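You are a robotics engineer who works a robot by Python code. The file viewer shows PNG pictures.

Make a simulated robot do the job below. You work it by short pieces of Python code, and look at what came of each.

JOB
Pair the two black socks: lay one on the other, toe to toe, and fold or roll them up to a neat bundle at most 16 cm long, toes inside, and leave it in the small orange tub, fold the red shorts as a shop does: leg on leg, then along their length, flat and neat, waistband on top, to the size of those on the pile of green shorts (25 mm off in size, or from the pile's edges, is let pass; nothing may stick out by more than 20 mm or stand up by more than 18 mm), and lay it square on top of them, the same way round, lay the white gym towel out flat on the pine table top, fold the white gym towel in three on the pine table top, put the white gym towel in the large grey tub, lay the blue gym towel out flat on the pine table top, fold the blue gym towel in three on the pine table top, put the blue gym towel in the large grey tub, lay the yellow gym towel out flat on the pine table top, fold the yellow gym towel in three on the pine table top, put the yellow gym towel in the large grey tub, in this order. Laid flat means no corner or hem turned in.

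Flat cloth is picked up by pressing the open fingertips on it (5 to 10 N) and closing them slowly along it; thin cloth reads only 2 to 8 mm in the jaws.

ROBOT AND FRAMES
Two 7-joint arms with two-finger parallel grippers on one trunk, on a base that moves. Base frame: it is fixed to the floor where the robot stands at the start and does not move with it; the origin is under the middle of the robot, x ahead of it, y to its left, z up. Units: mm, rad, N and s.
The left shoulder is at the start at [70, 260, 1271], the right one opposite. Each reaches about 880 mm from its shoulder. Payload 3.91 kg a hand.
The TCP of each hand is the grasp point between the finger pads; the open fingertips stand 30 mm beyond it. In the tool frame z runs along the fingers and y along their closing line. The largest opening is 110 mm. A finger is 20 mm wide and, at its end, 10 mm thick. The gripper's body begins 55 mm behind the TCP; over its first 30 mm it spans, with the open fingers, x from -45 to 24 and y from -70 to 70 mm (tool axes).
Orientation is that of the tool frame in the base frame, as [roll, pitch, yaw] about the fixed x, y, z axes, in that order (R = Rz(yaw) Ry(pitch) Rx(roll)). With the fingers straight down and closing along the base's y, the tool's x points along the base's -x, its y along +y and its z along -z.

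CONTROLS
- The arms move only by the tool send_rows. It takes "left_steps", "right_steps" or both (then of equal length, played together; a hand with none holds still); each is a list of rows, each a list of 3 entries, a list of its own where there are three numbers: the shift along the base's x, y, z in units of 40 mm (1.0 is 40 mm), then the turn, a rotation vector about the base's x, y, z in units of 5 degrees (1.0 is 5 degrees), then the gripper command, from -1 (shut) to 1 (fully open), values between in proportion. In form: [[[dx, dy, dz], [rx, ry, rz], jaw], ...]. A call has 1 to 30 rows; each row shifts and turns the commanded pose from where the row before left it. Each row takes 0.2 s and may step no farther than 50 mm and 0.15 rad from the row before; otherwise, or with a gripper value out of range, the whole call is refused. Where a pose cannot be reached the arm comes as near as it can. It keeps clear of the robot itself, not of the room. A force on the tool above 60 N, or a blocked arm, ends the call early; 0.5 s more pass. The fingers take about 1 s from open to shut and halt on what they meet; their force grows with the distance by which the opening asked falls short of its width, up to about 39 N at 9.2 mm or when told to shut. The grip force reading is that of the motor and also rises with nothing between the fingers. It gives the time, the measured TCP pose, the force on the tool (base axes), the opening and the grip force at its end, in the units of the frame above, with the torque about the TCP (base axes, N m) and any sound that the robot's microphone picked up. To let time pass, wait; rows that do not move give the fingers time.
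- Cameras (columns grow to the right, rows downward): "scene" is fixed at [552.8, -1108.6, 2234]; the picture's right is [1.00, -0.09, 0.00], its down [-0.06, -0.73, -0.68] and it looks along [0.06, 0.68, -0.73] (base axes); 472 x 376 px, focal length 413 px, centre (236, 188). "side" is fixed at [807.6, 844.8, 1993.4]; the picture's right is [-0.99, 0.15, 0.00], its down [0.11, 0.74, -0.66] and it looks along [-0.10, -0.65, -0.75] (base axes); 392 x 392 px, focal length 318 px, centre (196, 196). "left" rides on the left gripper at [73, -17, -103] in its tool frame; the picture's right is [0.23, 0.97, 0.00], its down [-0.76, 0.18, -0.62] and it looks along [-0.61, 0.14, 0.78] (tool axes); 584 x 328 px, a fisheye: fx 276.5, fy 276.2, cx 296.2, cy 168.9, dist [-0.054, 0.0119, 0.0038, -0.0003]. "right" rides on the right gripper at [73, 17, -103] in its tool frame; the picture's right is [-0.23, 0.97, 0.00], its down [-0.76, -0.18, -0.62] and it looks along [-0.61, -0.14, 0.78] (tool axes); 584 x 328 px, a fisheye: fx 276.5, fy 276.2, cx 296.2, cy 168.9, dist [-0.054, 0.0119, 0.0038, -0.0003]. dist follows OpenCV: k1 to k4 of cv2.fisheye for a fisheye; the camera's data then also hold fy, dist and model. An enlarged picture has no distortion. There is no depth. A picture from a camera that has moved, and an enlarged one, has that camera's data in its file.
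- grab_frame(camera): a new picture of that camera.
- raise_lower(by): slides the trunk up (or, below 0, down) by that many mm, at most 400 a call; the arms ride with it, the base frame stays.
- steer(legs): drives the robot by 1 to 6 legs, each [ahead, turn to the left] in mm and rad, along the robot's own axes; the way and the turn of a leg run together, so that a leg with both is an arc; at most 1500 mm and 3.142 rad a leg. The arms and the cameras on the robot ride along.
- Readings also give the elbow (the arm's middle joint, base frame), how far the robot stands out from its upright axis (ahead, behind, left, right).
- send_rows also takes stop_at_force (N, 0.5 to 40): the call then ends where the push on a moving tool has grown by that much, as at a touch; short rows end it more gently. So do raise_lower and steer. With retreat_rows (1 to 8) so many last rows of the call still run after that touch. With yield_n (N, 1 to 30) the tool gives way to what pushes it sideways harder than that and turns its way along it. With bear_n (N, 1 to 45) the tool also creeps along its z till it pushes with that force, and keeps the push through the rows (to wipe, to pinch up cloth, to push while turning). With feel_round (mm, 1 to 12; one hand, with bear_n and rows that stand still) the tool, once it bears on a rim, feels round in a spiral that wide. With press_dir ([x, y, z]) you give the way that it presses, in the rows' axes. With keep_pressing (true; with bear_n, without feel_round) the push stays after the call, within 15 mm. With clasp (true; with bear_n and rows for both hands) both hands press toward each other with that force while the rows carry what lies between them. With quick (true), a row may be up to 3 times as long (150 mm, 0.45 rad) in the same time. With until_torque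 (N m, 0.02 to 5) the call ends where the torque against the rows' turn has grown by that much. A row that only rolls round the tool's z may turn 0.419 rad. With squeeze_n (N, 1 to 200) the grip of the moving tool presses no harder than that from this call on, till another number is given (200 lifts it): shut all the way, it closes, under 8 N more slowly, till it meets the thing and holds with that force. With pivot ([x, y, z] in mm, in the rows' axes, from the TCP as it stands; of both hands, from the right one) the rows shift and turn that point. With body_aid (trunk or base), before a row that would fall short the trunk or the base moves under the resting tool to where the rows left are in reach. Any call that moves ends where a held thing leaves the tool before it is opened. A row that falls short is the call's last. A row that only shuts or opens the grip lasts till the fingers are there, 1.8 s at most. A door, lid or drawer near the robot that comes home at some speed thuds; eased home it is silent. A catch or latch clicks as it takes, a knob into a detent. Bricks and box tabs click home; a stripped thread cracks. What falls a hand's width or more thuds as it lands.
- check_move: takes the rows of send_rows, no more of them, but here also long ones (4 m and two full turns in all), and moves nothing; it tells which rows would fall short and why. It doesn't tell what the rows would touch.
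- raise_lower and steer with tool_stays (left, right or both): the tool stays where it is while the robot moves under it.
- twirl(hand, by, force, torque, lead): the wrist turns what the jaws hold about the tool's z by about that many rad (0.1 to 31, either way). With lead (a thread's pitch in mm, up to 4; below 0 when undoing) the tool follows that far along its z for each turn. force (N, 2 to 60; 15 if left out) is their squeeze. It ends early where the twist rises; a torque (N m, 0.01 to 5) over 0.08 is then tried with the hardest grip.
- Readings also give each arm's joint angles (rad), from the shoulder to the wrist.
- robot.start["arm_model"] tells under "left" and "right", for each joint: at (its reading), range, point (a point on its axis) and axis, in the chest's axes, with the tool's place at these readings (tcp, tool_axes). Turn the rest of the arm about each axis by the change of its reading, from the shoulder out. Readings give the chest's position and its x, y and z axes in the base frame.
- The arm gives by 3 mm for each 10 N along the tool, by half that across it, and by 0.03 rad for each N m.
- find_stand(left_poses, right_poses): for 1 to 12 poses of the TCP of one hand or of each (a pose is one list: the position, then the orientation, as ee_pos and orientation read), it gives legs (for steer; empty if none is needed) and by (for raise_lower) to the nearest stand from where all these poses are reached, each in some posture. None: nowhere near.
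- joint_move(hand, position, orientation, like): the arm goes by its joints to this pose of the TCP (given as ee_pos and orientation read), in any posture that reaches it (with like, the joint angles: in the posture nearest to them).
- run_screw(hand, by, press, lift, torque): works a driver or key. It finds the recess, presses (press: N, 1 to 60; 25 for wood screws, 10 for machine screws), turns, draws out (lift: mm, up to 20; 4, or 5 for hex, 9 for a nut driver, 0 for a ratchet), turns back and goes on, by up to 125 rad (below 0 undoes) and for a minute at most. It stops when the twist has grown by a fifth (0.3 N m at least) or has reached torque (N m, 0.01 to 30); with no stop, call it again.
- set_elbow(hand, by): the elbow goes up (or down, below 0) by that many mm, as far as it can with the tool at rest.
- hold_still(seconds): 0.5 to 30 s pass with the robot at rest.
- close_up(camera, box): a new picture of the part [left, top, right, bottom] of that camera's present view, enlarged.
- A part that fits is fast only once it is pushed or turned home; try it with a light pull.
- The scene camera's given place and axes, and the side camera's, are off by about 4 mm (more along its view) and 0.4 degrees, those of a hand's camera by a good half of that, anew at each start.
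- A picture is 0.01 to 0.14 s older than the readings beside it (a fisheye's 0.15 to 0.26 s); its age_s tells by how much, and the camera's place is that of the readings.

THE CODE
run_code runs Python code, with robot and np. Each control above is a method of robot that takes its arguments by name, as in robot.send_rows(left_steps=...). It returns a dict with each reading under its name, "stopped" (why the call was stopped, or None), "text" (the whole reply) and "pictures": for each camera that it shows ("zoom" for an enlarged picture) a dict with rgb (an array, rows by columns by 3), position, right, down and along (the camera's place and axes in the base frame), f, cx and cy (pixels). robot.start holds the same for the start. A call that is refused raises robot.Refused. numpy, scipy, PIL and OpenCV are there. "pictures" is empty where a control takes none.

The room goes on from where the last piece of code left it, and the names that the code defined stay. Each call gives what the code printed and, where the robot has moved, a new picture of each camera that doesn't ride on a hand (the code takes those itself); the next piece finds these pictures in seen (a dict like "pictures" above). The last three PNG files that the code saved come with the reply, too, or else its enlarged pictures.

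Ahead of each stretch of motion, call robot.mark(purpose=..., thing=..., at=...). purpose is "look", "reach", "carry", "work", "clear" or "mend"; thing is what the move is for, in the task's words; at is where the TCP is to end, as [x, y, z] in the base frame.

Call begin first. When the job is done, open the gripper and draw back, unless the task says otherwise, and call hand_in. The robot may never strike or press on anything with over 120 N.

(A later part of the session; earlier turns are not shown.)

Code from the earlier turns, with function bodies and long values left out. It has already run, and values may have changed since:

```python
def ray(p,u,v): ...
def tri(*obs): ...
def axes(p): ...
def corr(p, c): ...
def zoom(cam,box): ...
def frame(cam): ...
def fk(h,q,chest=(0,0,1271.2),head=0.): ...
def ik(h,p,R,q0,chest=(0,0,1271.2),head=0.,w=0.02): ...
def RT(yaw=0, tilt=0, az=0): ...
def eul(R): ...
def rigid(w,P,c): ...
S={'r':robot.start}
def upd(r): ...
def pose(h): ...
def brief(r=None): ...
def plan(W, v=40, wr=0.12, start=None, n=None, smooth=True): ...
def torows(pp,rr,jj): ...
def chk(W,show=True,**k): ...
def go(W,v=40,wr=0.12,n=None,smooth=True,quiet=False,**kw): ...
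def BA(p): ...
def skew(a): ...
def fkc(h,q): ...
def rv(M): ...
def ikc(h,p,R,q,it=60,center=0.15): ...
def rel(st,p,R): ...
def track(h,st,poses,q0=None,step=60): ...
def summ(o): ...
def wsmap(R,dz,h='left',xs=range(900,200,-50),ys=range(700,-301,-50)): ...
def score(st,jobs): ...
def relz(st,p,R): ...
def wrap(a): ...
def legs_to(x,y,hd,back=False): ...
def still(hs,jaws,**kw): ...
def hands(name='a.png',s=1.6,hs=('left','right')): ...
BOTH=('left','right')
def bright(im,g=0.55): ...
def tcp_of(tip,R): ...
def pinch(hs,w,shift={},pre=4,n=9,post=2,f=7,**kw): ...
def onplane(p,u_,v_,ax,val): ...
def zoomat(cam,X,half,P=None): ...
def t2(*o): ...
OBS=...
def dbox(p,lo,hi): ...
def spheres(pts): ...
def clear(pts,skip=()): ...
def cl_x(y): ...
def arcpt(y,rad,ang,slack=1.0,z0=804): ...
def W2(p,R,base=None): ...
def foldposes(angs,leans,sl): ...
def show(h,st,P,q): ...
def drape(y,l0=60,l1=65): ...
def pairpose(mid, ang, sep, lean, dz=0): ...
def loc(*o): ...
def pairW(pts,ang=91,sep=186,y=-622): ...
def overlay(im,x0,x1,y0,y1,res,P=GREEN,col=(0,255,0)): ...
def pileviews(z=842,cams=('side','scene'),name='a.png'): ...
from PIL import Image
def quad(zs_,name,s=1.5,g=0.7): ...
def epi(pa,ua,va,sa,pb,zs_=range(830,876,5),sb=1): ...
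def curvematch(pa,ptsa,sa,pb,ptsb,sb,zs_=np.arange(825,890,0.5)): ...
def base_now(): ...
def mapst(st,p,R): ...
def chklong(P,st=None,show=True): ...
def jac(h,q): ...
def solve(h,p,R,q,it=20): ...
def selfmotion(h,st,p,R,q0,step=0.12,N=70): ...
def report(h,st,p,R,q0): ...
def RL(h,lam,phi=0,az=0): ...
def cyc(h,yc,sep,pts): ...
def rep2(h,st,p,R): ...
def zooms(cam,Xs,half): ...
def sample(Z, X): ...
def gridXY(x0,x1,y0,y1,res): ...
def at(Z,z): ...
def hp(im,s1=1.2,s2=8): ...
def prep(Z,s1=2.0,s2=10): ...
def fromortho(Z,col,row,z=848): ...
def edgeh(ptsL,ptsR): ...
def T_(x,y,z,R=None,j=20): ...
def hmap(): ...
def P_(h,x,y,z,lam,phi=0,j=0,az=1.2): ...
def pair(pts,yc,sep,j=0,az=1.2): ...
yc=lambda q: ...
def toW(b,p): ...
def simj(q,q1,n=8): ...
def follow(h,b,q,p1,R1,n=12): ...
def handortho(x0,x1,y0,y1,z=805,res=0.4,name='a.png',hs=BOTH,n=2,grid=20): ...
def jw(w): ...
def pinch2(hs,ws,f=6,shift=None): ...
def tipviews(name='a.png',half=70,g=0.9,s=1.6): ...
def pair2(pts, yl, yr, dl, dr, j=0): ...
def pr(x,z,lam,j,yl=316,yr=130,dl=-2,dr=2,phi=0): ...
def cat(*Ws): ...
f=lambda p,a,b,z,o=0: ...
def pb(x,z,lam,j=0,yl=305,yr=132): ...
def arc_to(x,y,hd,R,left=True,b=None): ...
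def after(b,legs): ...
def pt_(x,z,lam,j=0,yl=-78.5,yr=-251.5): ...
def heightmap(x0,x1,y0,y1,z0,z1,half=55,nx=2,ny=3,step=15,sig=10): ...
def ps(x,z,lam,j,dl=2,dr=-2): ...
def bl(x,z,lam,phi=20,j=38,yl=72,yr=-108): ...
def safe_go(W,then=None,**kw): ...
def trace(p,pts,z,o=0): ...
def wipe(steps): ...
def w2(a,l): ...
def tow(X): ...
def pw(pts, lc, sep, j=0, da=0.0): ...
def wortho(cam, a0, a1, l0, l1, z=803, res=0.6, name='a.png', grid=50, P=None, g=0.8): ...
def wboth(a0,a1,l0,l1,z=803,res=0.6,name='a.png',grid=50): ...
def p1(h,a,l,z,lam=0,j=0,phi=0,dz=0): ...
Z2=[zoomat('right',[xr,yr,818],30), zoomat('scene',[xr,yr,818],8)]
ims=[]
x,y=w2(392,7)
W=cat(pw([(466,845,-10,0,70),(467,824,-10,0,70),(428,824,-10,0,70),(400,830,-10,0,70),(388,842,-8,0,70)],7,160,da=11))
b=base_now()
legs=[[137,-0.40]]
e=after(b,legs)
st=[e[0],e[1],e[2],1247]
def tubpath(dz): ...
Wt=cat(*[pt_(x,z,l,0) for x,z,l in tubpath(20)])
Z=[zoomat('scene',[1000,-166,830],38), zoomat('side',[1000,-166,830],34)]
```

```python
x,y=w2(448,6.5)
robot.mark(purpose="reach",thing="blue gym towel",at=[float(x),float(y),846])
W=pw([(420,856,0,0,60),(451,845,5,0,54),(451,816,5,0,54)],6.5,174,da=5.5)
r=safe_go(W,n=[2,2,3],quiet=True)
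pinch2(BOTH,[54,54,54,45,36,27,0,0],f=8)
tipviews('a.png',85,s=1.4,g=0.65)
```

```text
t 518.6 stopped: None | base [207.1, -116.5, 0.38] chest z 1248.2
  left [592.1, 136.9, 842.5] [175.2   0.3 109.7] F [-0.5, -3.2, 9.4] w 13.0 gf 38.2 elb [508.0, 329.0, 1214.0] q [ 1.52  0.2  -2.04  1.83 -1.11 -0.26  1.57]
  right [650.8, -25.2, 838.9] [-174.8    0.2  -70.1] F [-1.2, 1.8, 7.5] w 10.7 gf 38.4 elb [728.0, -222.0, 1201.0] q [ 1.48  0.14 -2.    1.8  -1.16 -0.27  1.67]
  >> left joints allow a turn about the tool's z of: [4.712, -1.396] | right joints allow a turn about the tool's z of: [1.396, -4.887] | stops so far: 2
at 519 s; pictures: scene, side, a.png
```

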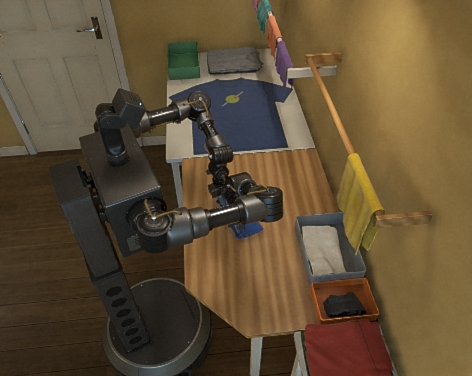

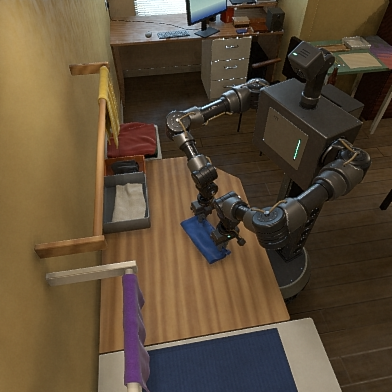

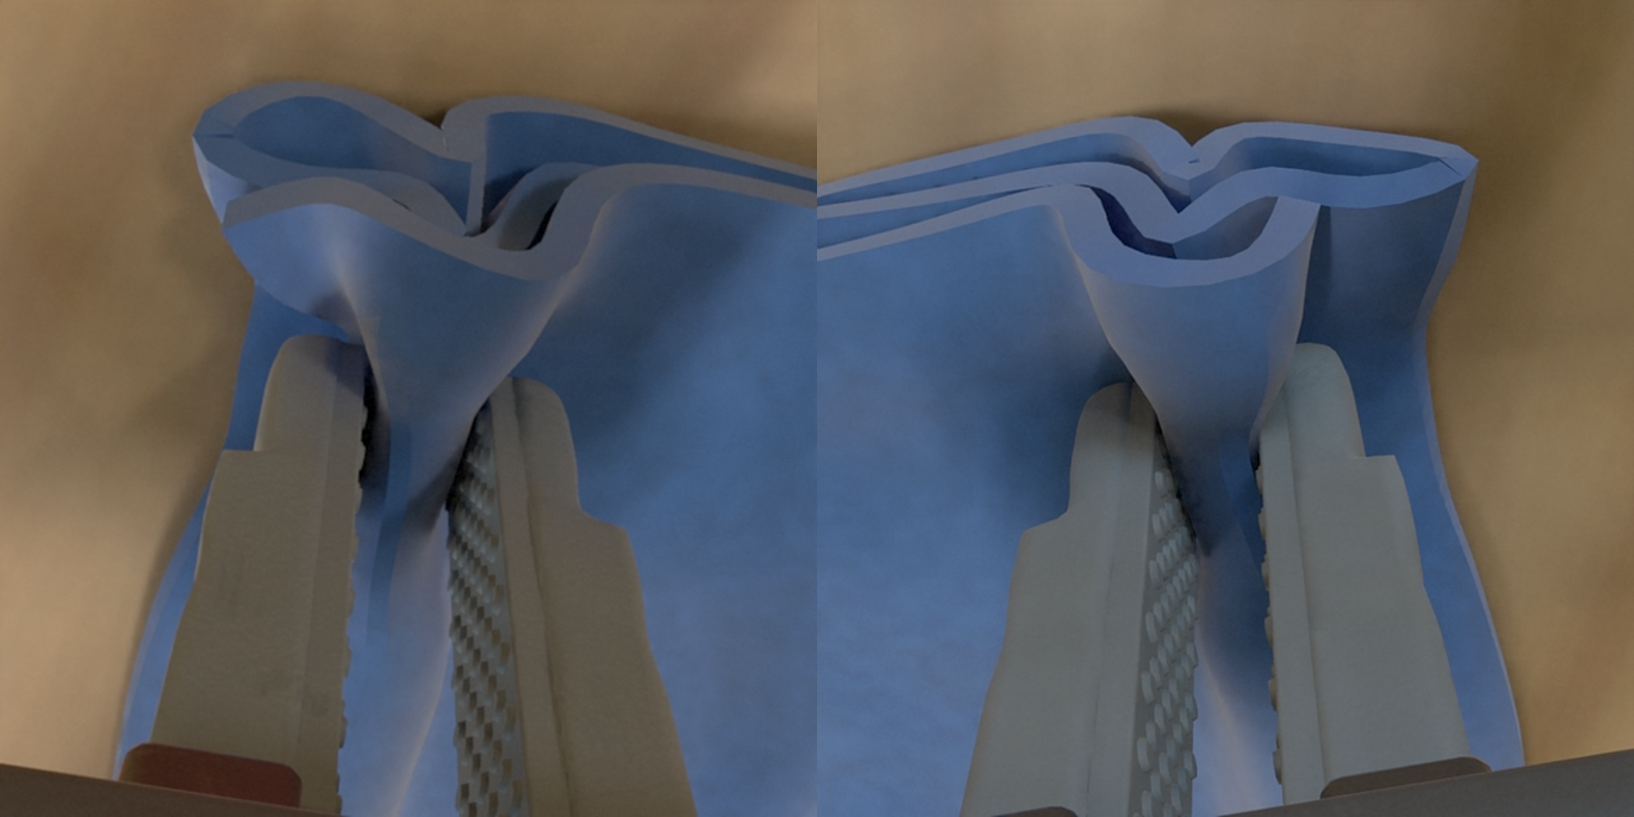

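```python
x,y=w2(520,6.5)
robot.mark(purpose="carry",thing="blue gym towel",at=[float(x),float(y),1040])
W=pw([(461,848,6),(496,903,12),(531,1015,27)],6.5,174,da=3)
r=safe_go(W,v=[12,20,26],squeeze_n=38)
tipviews('a.png',95,s=1.3,g=0.65)
x,y=w2(531,6.5)
Z=[zoomat('scene',[x,y,960],42), zoomat('side',[x,y,960],45)]
quad(Z,'b.png',1.8,0.7)
```

```text
t 521.7 stopped: None | base [207.1, -116.5, 0.38] chest z 1248.2
  left [653.9, 163.2, 1037.2] [ 1.537e+02 -1.000e-01  1.106e+02] F [1.6, -3.1, 0.2] w 11.2 gf 31.4 elb [487.0, 325.0, 1375.9] q [ 1.95  0.21 -1.97  2.06 -1.23 -0.26  1.8 ]
  right [716.2, -0.0, 1037.7] [-1.537e+02 -1.000e-01 -6.920e+01] F [-2.4, 3.7, -0.3] w 9.9 gf 35.9 elb [706.0, -224.0, 1382.0] q [ 1.96  0.12 -1.98  2.02 -1.23 -0.23  1.88]
  >> left joints allow a turn about the tool's z of: [4.887, -1.222] | right joints allow a turn about the tool's z of: [1.047, -4.887] | stops so far: 2
  off: {'left': [-0.3, 0.2, -4.5], 'right': [0.2, -0.3, -4.0]} 13 rows
at 522 s; pictures: scene, side, a.png, b.png
```

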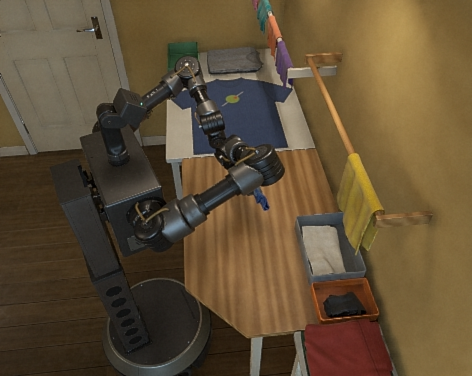

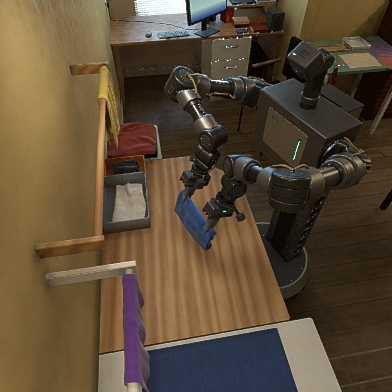

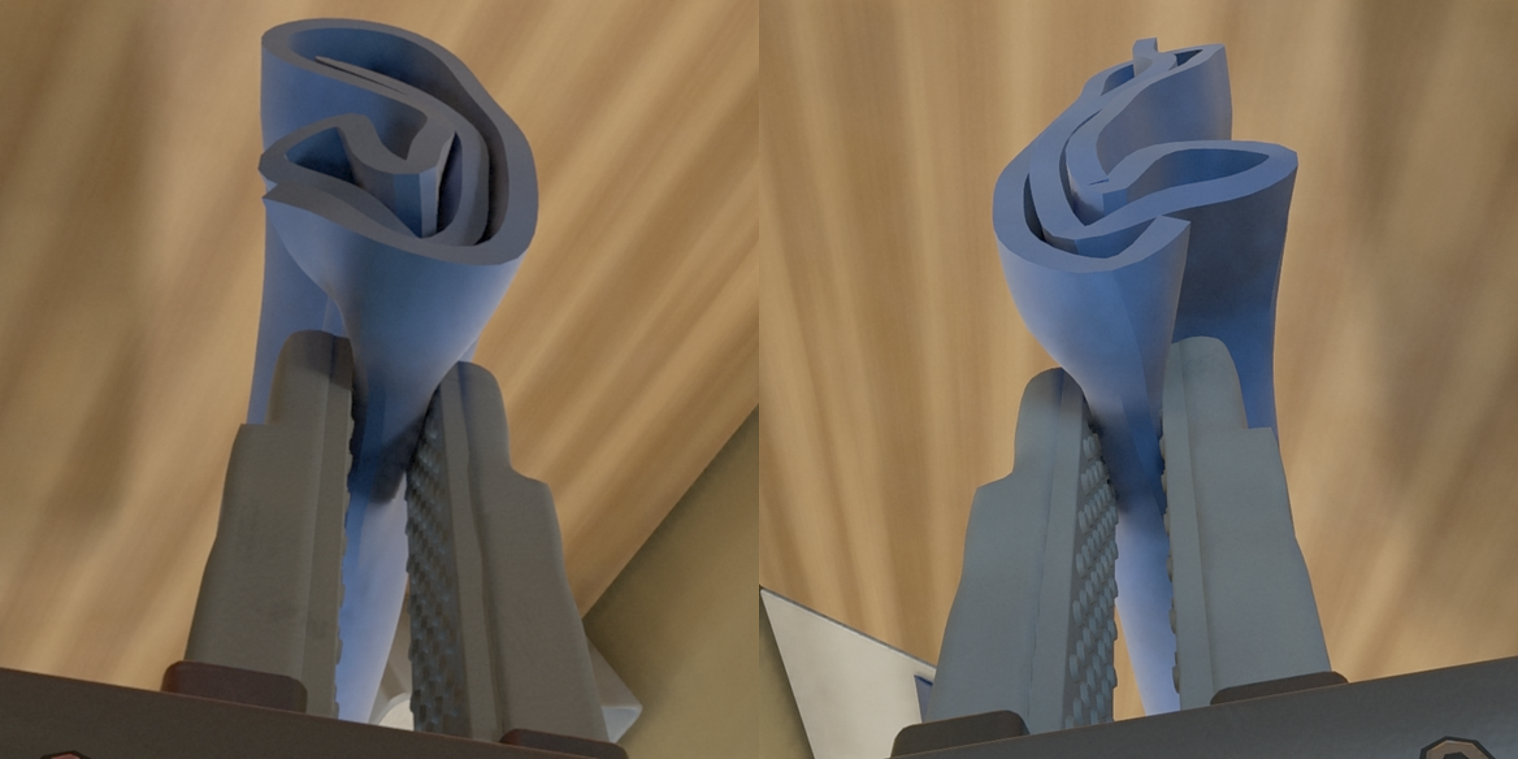

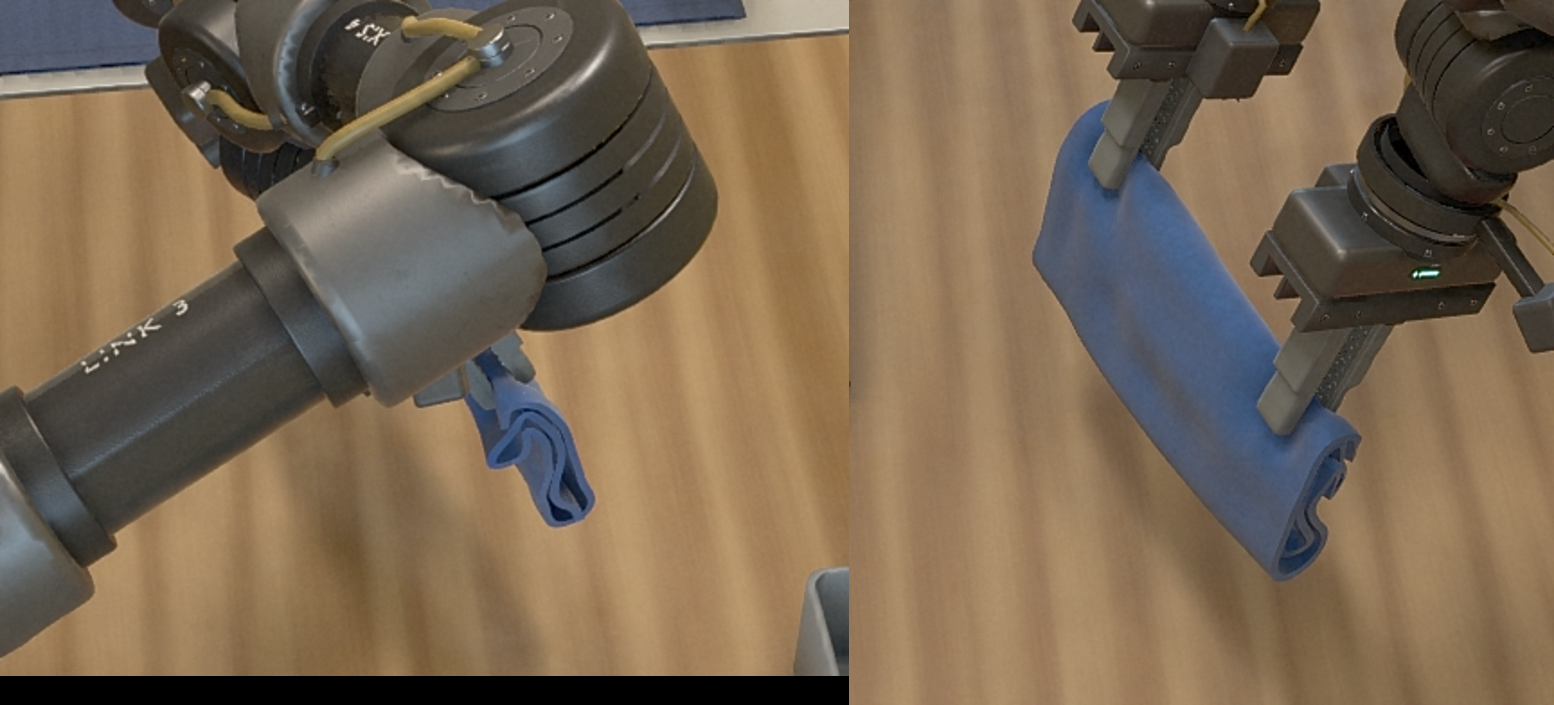

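```python
for a in (530,540,550):
    o,d=ray(Z[1],(1283-849)/1.8,578/1.8); 
    ts=np.linspace(800,1600,2000); X=o+ts[:,None]*d; w=tow(X); i=np.argmin(abs(w[:,0]-a)); print(a,w[i].round(0),X[i,2].round(0))
    o,d=ray(Z[0],568/1.8,526/1.8); X=o+ts[:,None]*d*1.3; w=tow(X); i=np.argmin(abs(w[:,0]-a)); print('  R',w[i].round(0),X[i,2].round(0))
robot.mark(purpose="carry",thing="blue gym towel",at=[860,-95,1037])
r=upd(robot.steer(legs=[[137,-0.40]])); brief(r)
```

```text
530 [530.  90.] 858.0
  R [ 530. -147.] 970.0
540 [540. 105.] 888.0
  R [ 540. -132.] 949.0
550 [550. 120.] 917.0
  R [ 550. -116.] 927.0
t 524.7 stopped: None | base [342.1, -96.1, -0.019] chest z 1248.2
  left [862.9, -7.1, 1038.0] [153.4   0.   88. ] F [-0.2, -2.3, 0.3] w 10.9 gf 30.4 elb [772.0, 205.0, 1377.0] q [ 1.95  0.21 -1.97  2.07 -1.23 -0.27  1.81]
  right [856.3, -181.3, 1038.8] [-153.5   -0.2  -92.1] F [-0.8, 3.3, 0.0] w 9.9 gf 35.5 elb [761.0, -384.0, 1383.0] q [ 1.97  0.12 -1.98  2.02 -1.23 -0.23  1.89]
  >> stops so far: 2
at 525 s; pictures: scene, side
```

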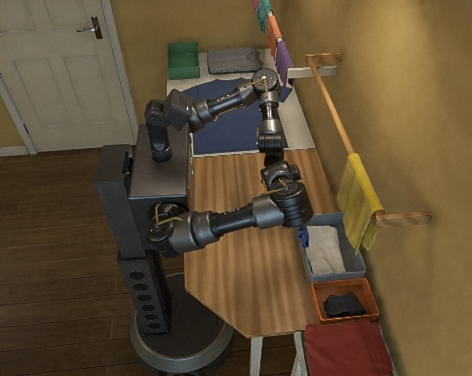

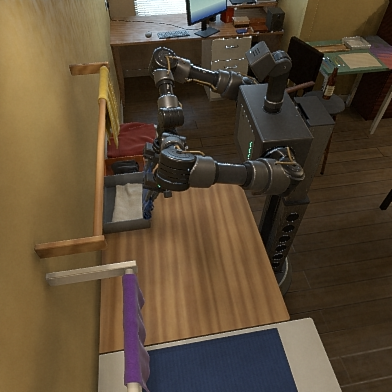

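```python
robot.mark(purpose="carry",thing="blue gym towel",at=[1017,-166,945])
def pb(x,z,lam,j=0): return pt_(x,z,lam,j,-80,-251)
W=cat(pb(930,1002,42),pb(1003,966,50),pb(1039,926,50))
r=safe_go(W,v=[24,22,16])
Z=[zoomat('scene',[1010,-166,860],38), zoomat('side',[1010,-166,860],34)]
quad(Z,'b.png',1.9,0.7)
hands('a.png',1.6)
```

```text
t 528.1 stopped: None | base [342.1, -96.1, -0.019] chest z 1249.1
  left [1015.2, -81.0, 945.2] [130.3   0.   91.3] F [-0.1, 1.5, 0.6] w 10.7 gf 30.0 elb [792.0, 106.0, 1268.0] q [ 1.67 -0.06 -2.18  1.42 -0.95 -0.68  1.54]
  right [1018.2, -251.7, 944.8] [-1.303e+02  1.000e-01 -8.900e+01] F [-0.9, 0.6, 0.2] w 9.4 gf 33.7 elb [774.0, -452.0, 1267.0] q [ 1.67  0.3  -2.18  1.63 -0.69 -0.76  1.17]
  >> left joints allow a turn about the tool's z of: [4.712, -4.887] | right joints allow a turn about the tool's z of: [5.061, -4.363] | stops so far: 2
  off: {'left': [1.0, -0.5, -0.1], 'right': [0.4, -0.2, -0.5]} 12 rows
at 529 s; pictures: scene, side, b.png, a.png
```

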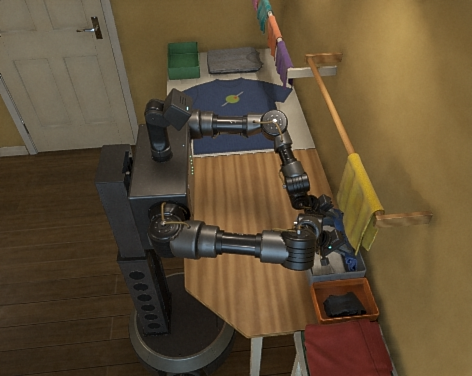

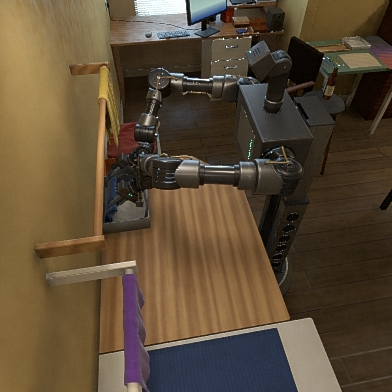

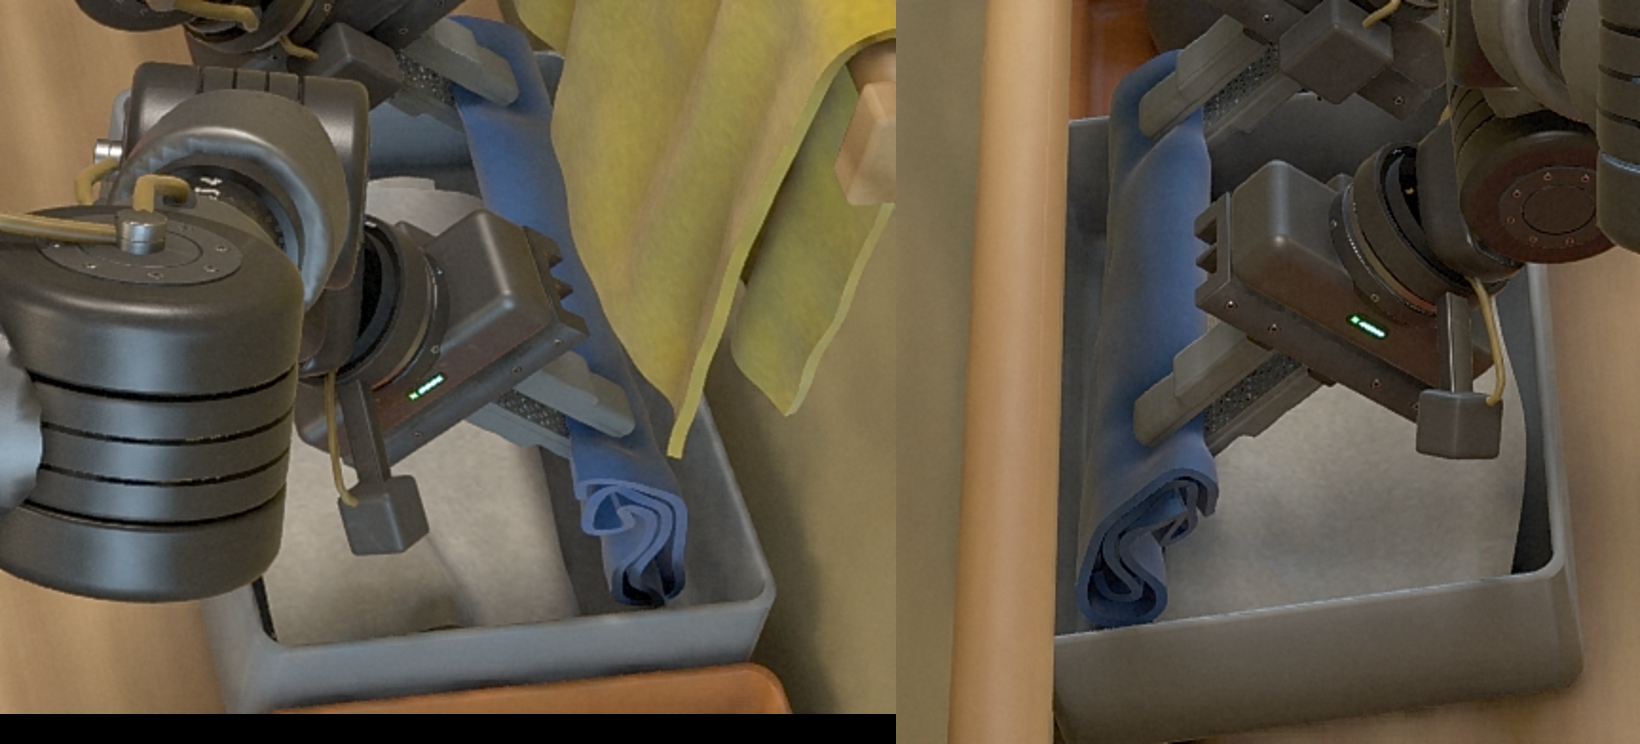

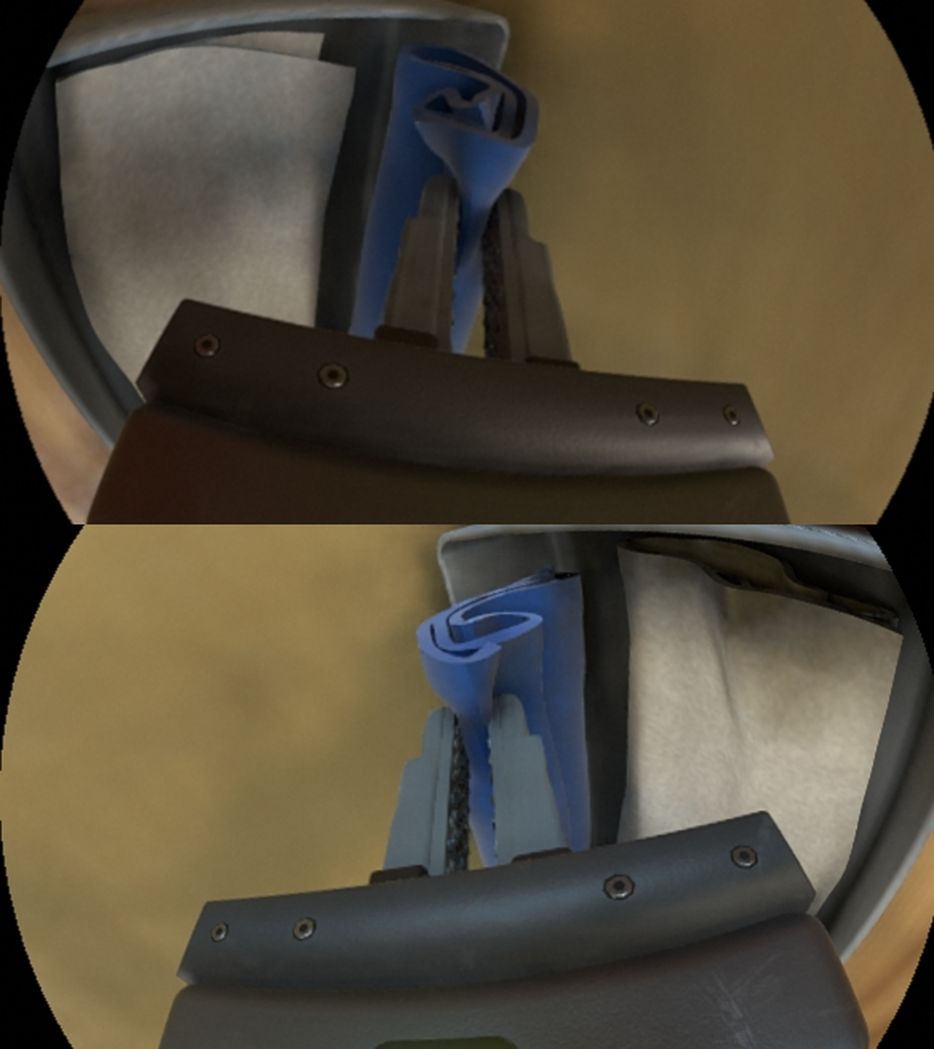

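```python
PL=frame('left'); PR=frame('right')
for zz in (822,830):
    print('white L far',onplane(PL,355/1.6,68/1.6,2,zz).round(0),'near',onplane(PL,56/1.6,82/1.6,2,zz).round(0),'| R far',onplane(PR,618/1.6,(547-524.8)/1.6,2,zz).round(0),'near',onplane(PR,903/1.6,(634-524.8)/1.6,2,zz).round(0))
for yy in (-40,-48):
    print('blue L bottom',onplane(Z[1],(1125-896)/1.9,625/1.9,1,yy).round(0), onplane(PL,405/1.6,47/1.6,1,yy).round(0),'short',onplane(Z[1],(1188-896)/1.9,538/1.9,1,yy).round(0))
for yy in (-285,-292):
    print('blue R bottom',onplane(Z[0],640/1.9,605/1.9,1,yy).round(0), onplane(PR,580/1.6,(575-524.8)/1.6,1,yy).round(0),'short',onplane(Z[0],587/1.9,531/1.9,1,yy).round(0),onplane(PR,542/1.6,(620-524.8)/1.6,1,yy).round(0))
```

```text
white L far [1060.  -62.  822.] near [917. -45. 822.] | R far [1045. -293.  822.] near [ 915. -282.  822.]
white L far [1054.  -60.  830.] near [917. -43. 830.] | R far [1040. -294.  830.] near [ 915. -284.  830.]
blue L bottom [1067.  -40.  859.] [1046.  -40.  869.] short [1032.  -40.  909.]
blue L bottom [1069.  -48.  848.] [1078.  -48.  836.] short [1034.  -48.  899.]
blue R bottom [1063. -285.  846.] [1046. -285.  853.] short [1029. -285.  906.] [1020. -285.  908.]
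blue R bottom [1059. -292.  858.] [1026. -292.  878.] short [1025. -292.  917.] [1004. -292.  923.]
at 529 s; pictures: none, as the robot has not moved
```

```python
robot.mark(purpose="carry",thing="blue gym towel",at=[974,-166,875])
W=cat(pb(1033,902,49),pb(1014,887,41),pb(990,875,29),pb(977,864,19),pb(982,846,16))
r=safe_go(W,v=[12,14,14,10,9])
Z=[zoomat('scene',[1000,-166,850],38), zoomat('side',[1000,-166,850],34)]
quad(Z,'b.png',1.9,0.7)
tipviews('a.png',110,s=1.4,g=0.6)
```

```text
t 531.5 stopped: None | base [342.0, -96.1, -0.019] chest z 1248.6
  left [972.1, -80.6, 874.7] [163.8  -0.2  91. ] F [-0.2, -0.1, 0.7] w 10.1 gf 27.4 elb [792.0, 105.0, 1223.0] q [ 1.54 -0.06 -2.03  1.12 -1.06 -0.11  1.26]
  right [975.8, -251.8, 874.8] [-1.638e+02  1.000e-01 -8.850e+01] F [-0.6, 0.8, 0.9] w 8.6 gf 31.2 elb [780.0, -426.0, 1233.0] q [ 1.57  0.23 -2.04  1.33 -0.98 -0.14  1.08]
  >> left joints allow a turn about the tool's z of: [4.538, -2.094] | right joints allow a turn about the tool's z of: [2.269, -4.363] | stops so far: 2
  off: {'left': [0.2, -0.4, -0.1], 'right': [0.3, -0.6, -0.0]} 12 rows
at 532 s; pictures: scene, side, b.png, a.png
```

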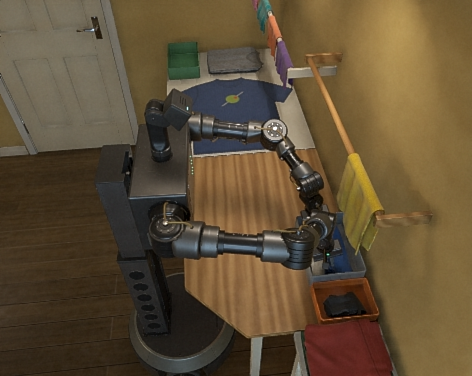

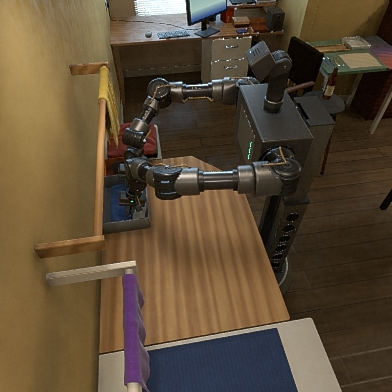

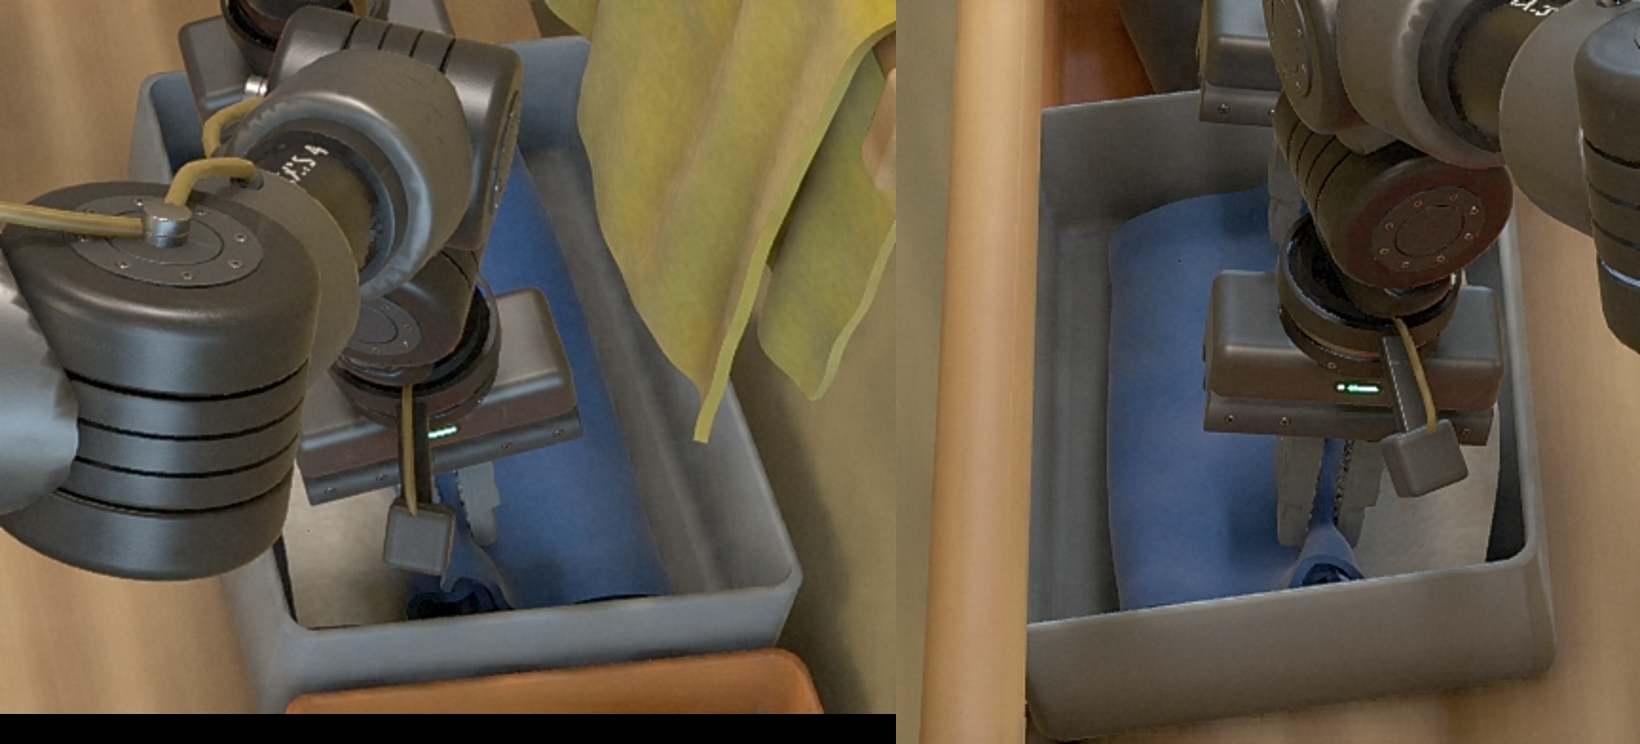

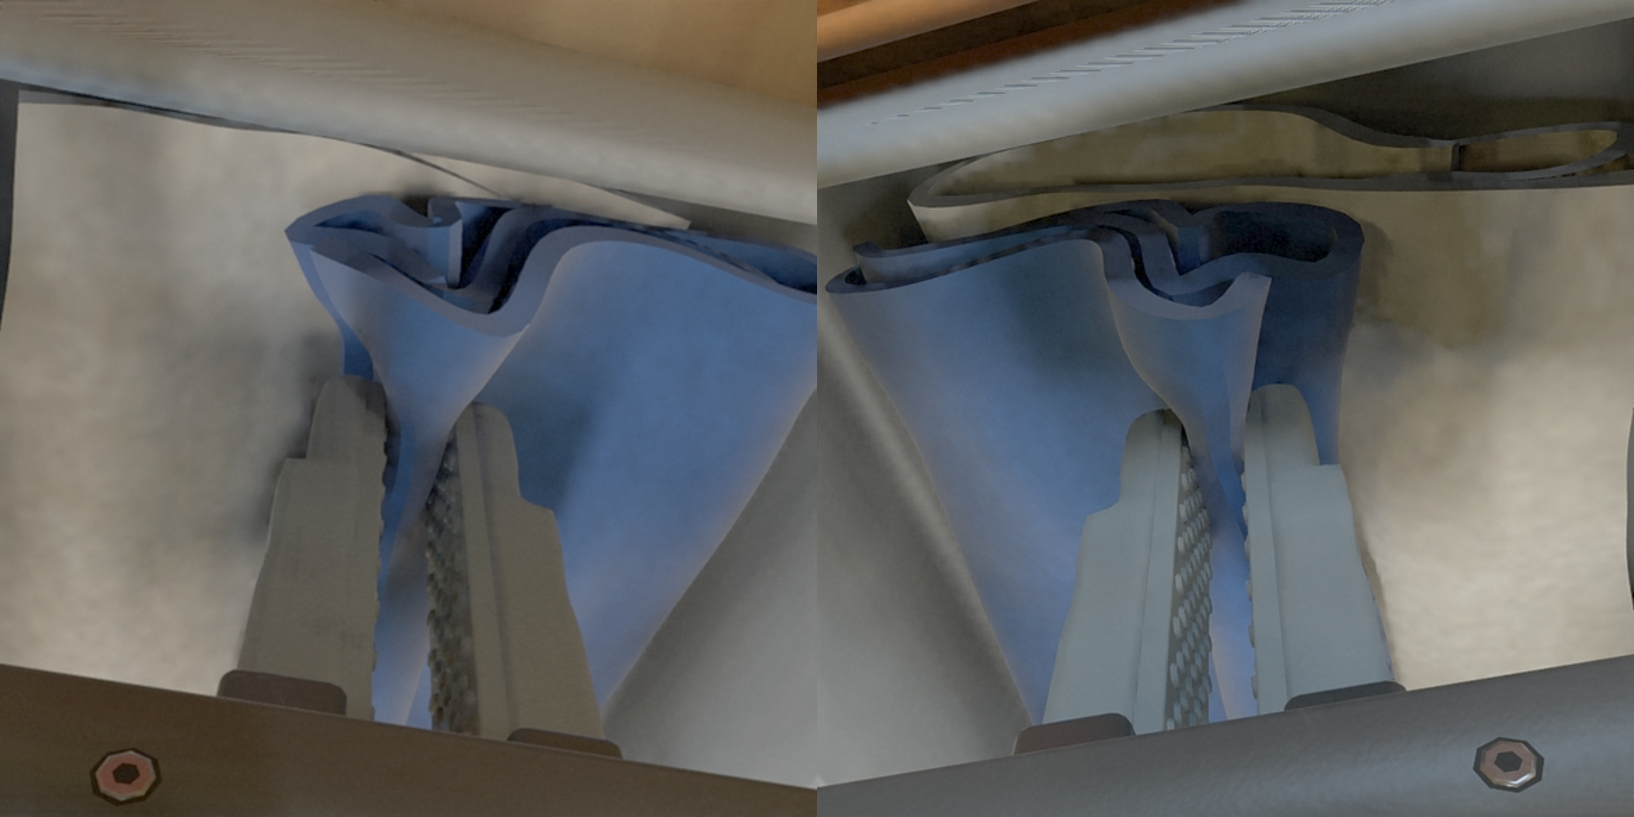

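```python
robot.mark(purpose="clear",thing="blue gym towel",at=[945,-166,935])
W=cat(pb(981,843,16,16),pb(974,844,16,38),pb(968,846,15,58),pb(968,872,16,58),pb(960,908,22,58))
r=go(W,n=[2,3,3,2,2],smooth=False,stop_at_force=14)
Z=[zoomat('scene',[1000,-166,850],38), zoomat('side',[1000,-166,850],34)]
quad(Z,'b.png',1.9,0.7)
hands('a.png',1.7)
```

```text
t 536.2 stopped: None | base [342.0, -96.1, -0.019] chest z 1247.5
  left [946.7, -79.8, 935.9] [157.9   0.4  91.3] F [0.6, 0.3, 0.4] w 58.0 gf 0.0 elb [795.0, 130.0, 1271.0] q [ 1.66  0.01 -1.97  1.44 -1.14 -0.24  1.47]
  right [950.5, -251.2, 935.7] [-157.9    0.   -88.9] F [-0.6, 0.1, 0.4] w 58.0 gf 0.0 elb [773.0, -453.0, 1277.0] q [ 1.69  0.3  -2.01  1.62 -1.05 -0.28  1.26]
  >> left joints allow a turn about the tool's z of: [4.712, -1.571] | right joints allow a turn about the tool's z of: [1.92, -4.363] | stops so far: 2
  off: {'left': [-0.3, 0.4, 0.1], 'right': [-0.1, 0.0, -0.1]} 12 rows
at 536 s; pictures: scene, side, b.png, a.png
```

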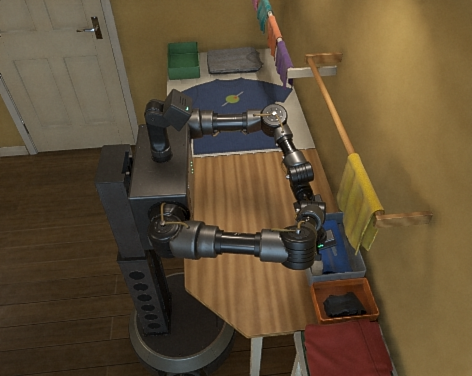

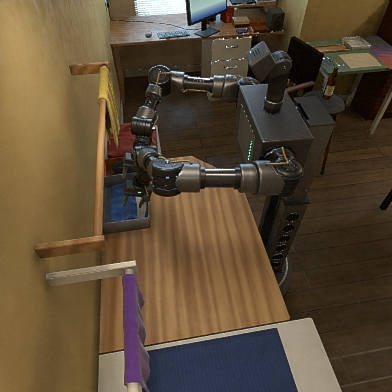

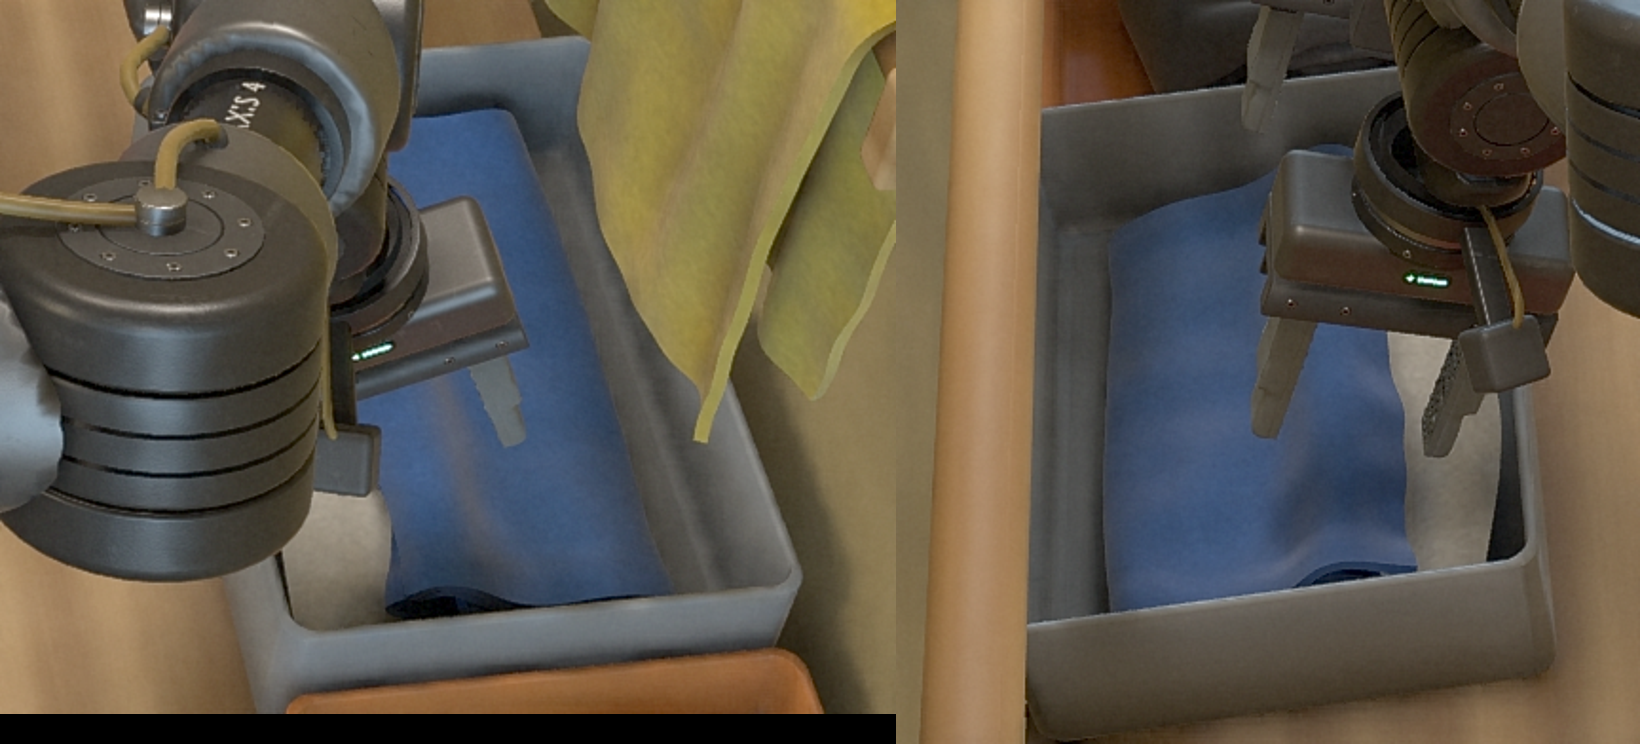

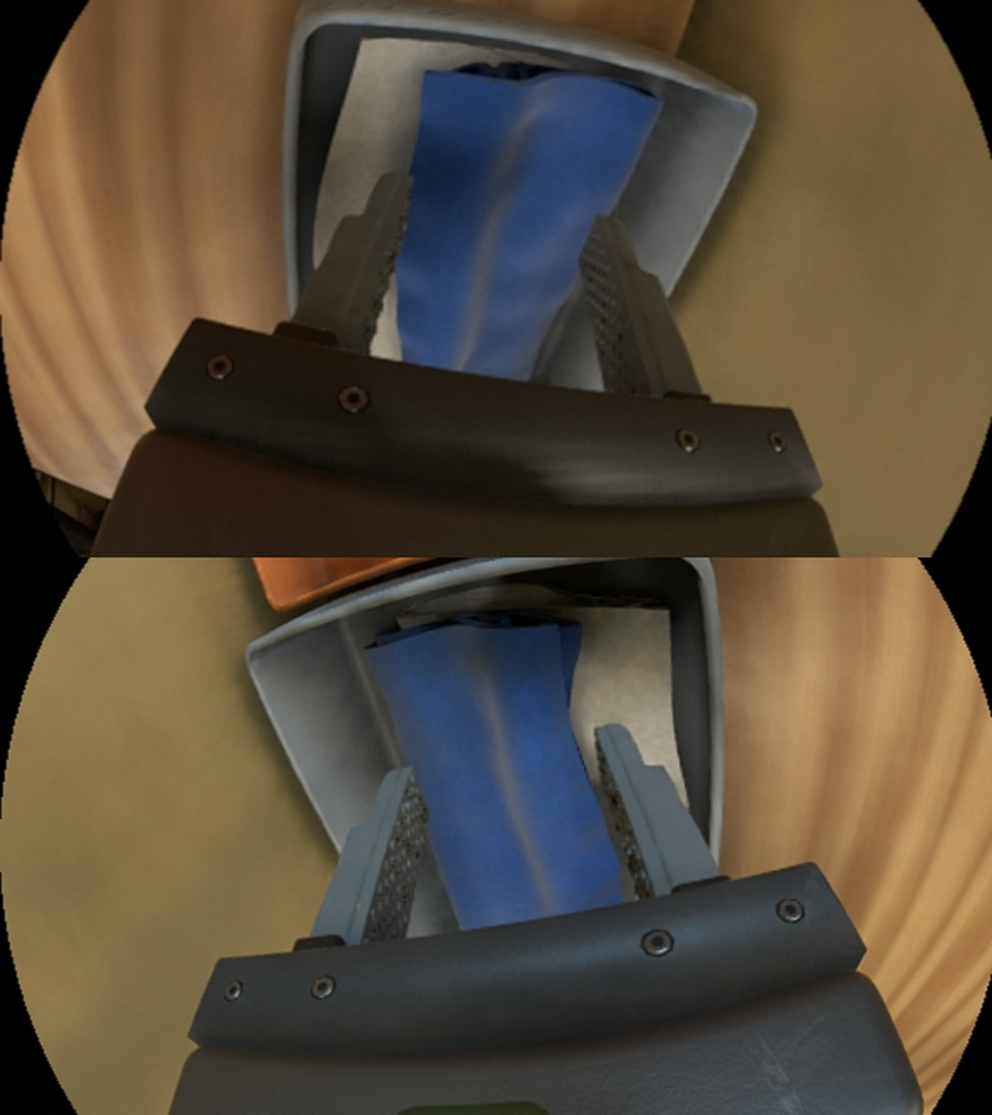

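```python
Zl=zoomat('left',[1000,-50,845],55); Zr=zoomat('right',[1000,-285,845],55)
print(quad([Zl,Zr],'a.png',1.6,0.4))
handortho(890,1110,{'left':-170,'right':-315},{'left':-15,'right':-160},z=843,res=0.3,name='b.png',n=3) if False else None
```

```text
[0, 934]
at 536 s; pictures: a.png
```

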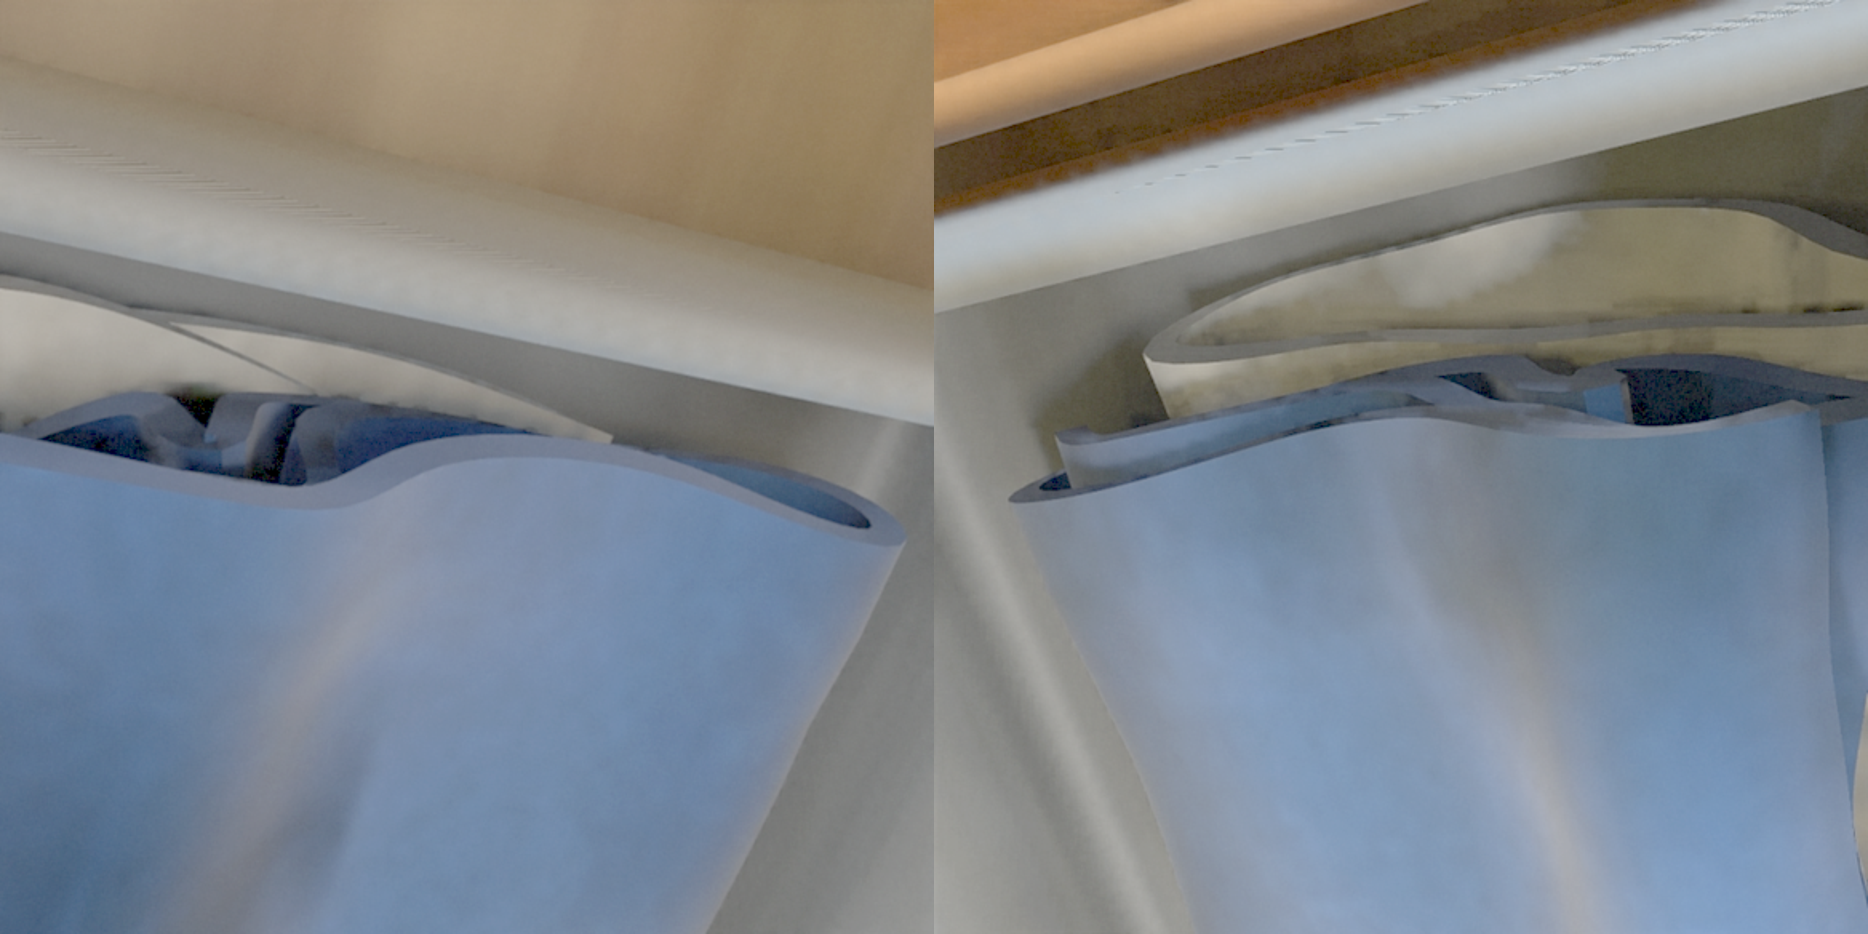

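```python
heightmap(905,1095,-300,-35,810,880,half=55,nx=2,ny=3,step=12)
handortho(890,1110,{'left':-190,'right':-320},{'left':-15,'right':-145},z=845,res=0.3,name='b.png',n=2,grid=20)
```

```text
1089  28  24  25  26  32  19  19  21   .   .   .   .   .  18  21  21  26  24  25  24  25  19
1077   .  35  35  35  38  35  45   .   .   .   .   .   .  27  29  35  37  37  38  34  27   .
1065   .   .  41  43  44  44  42   .  28   .   .   .   .   .  42  47  48  47  42   .   .   .
1053   .   .   .   .  52  50   .   .   .  42  22   .   .   .   .  56  58  51  35  12   .  65
1041   .  12   .   .   .   .   .   .   .   .   .   .  40  39   .   .  41   .  37   .   .   .
1029   .   .   .   .   .   .  49  48  45   .   .  41  41   .   .  41  41   .   .   .   .   .
1017   .  10  10   .   .   .   .   .  12  18  42  42  42   .  40  41  41  33   .   .   .   .
1005   .  10  10  24   .  46  46  46  21  21  42  42  42  41   .   .  35  36  32   .   .   .
 993   .   .   .   .   .   .   .   .   .   .   .   .   .  56  56   .   .   .   .   .   .   .
 981  70   .   .   .   .   .   .   .   .   .   .   .  75   .   .   .   .   .   .   .   .   .
 969   .   .   .   .   .   .   .   .   .  62   .   .   .   .   .   .   .   .   .   .  34  22
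 957  29   .   .   .  10   .   .   .   .   .   .   .   .   .   .  38  31  17   .   .  50   .
 945   .   .   .   .  10  10   .   .   .   .   .   .   .   .   .   .   .   .   .   .   .   .
 933   .   .   .   .   .   .   .   .   .   .   .   .   .   .   .  69   .   .   .   .   .   .
 921  29   .   .   .   .   .  11   .   .   .   .   .   .   .   .   .   .   .   .   .   .   .
 909   .   .  31   .   .   .  10   .   .   .   .   .   .   .   .   .   .   .  78   .   .   .
      41  53  65  77  89 101 113 125 137 149 161 173 185 197 209 221 233 245 257 269 281 293
at 536 s; pictures: b.png
```

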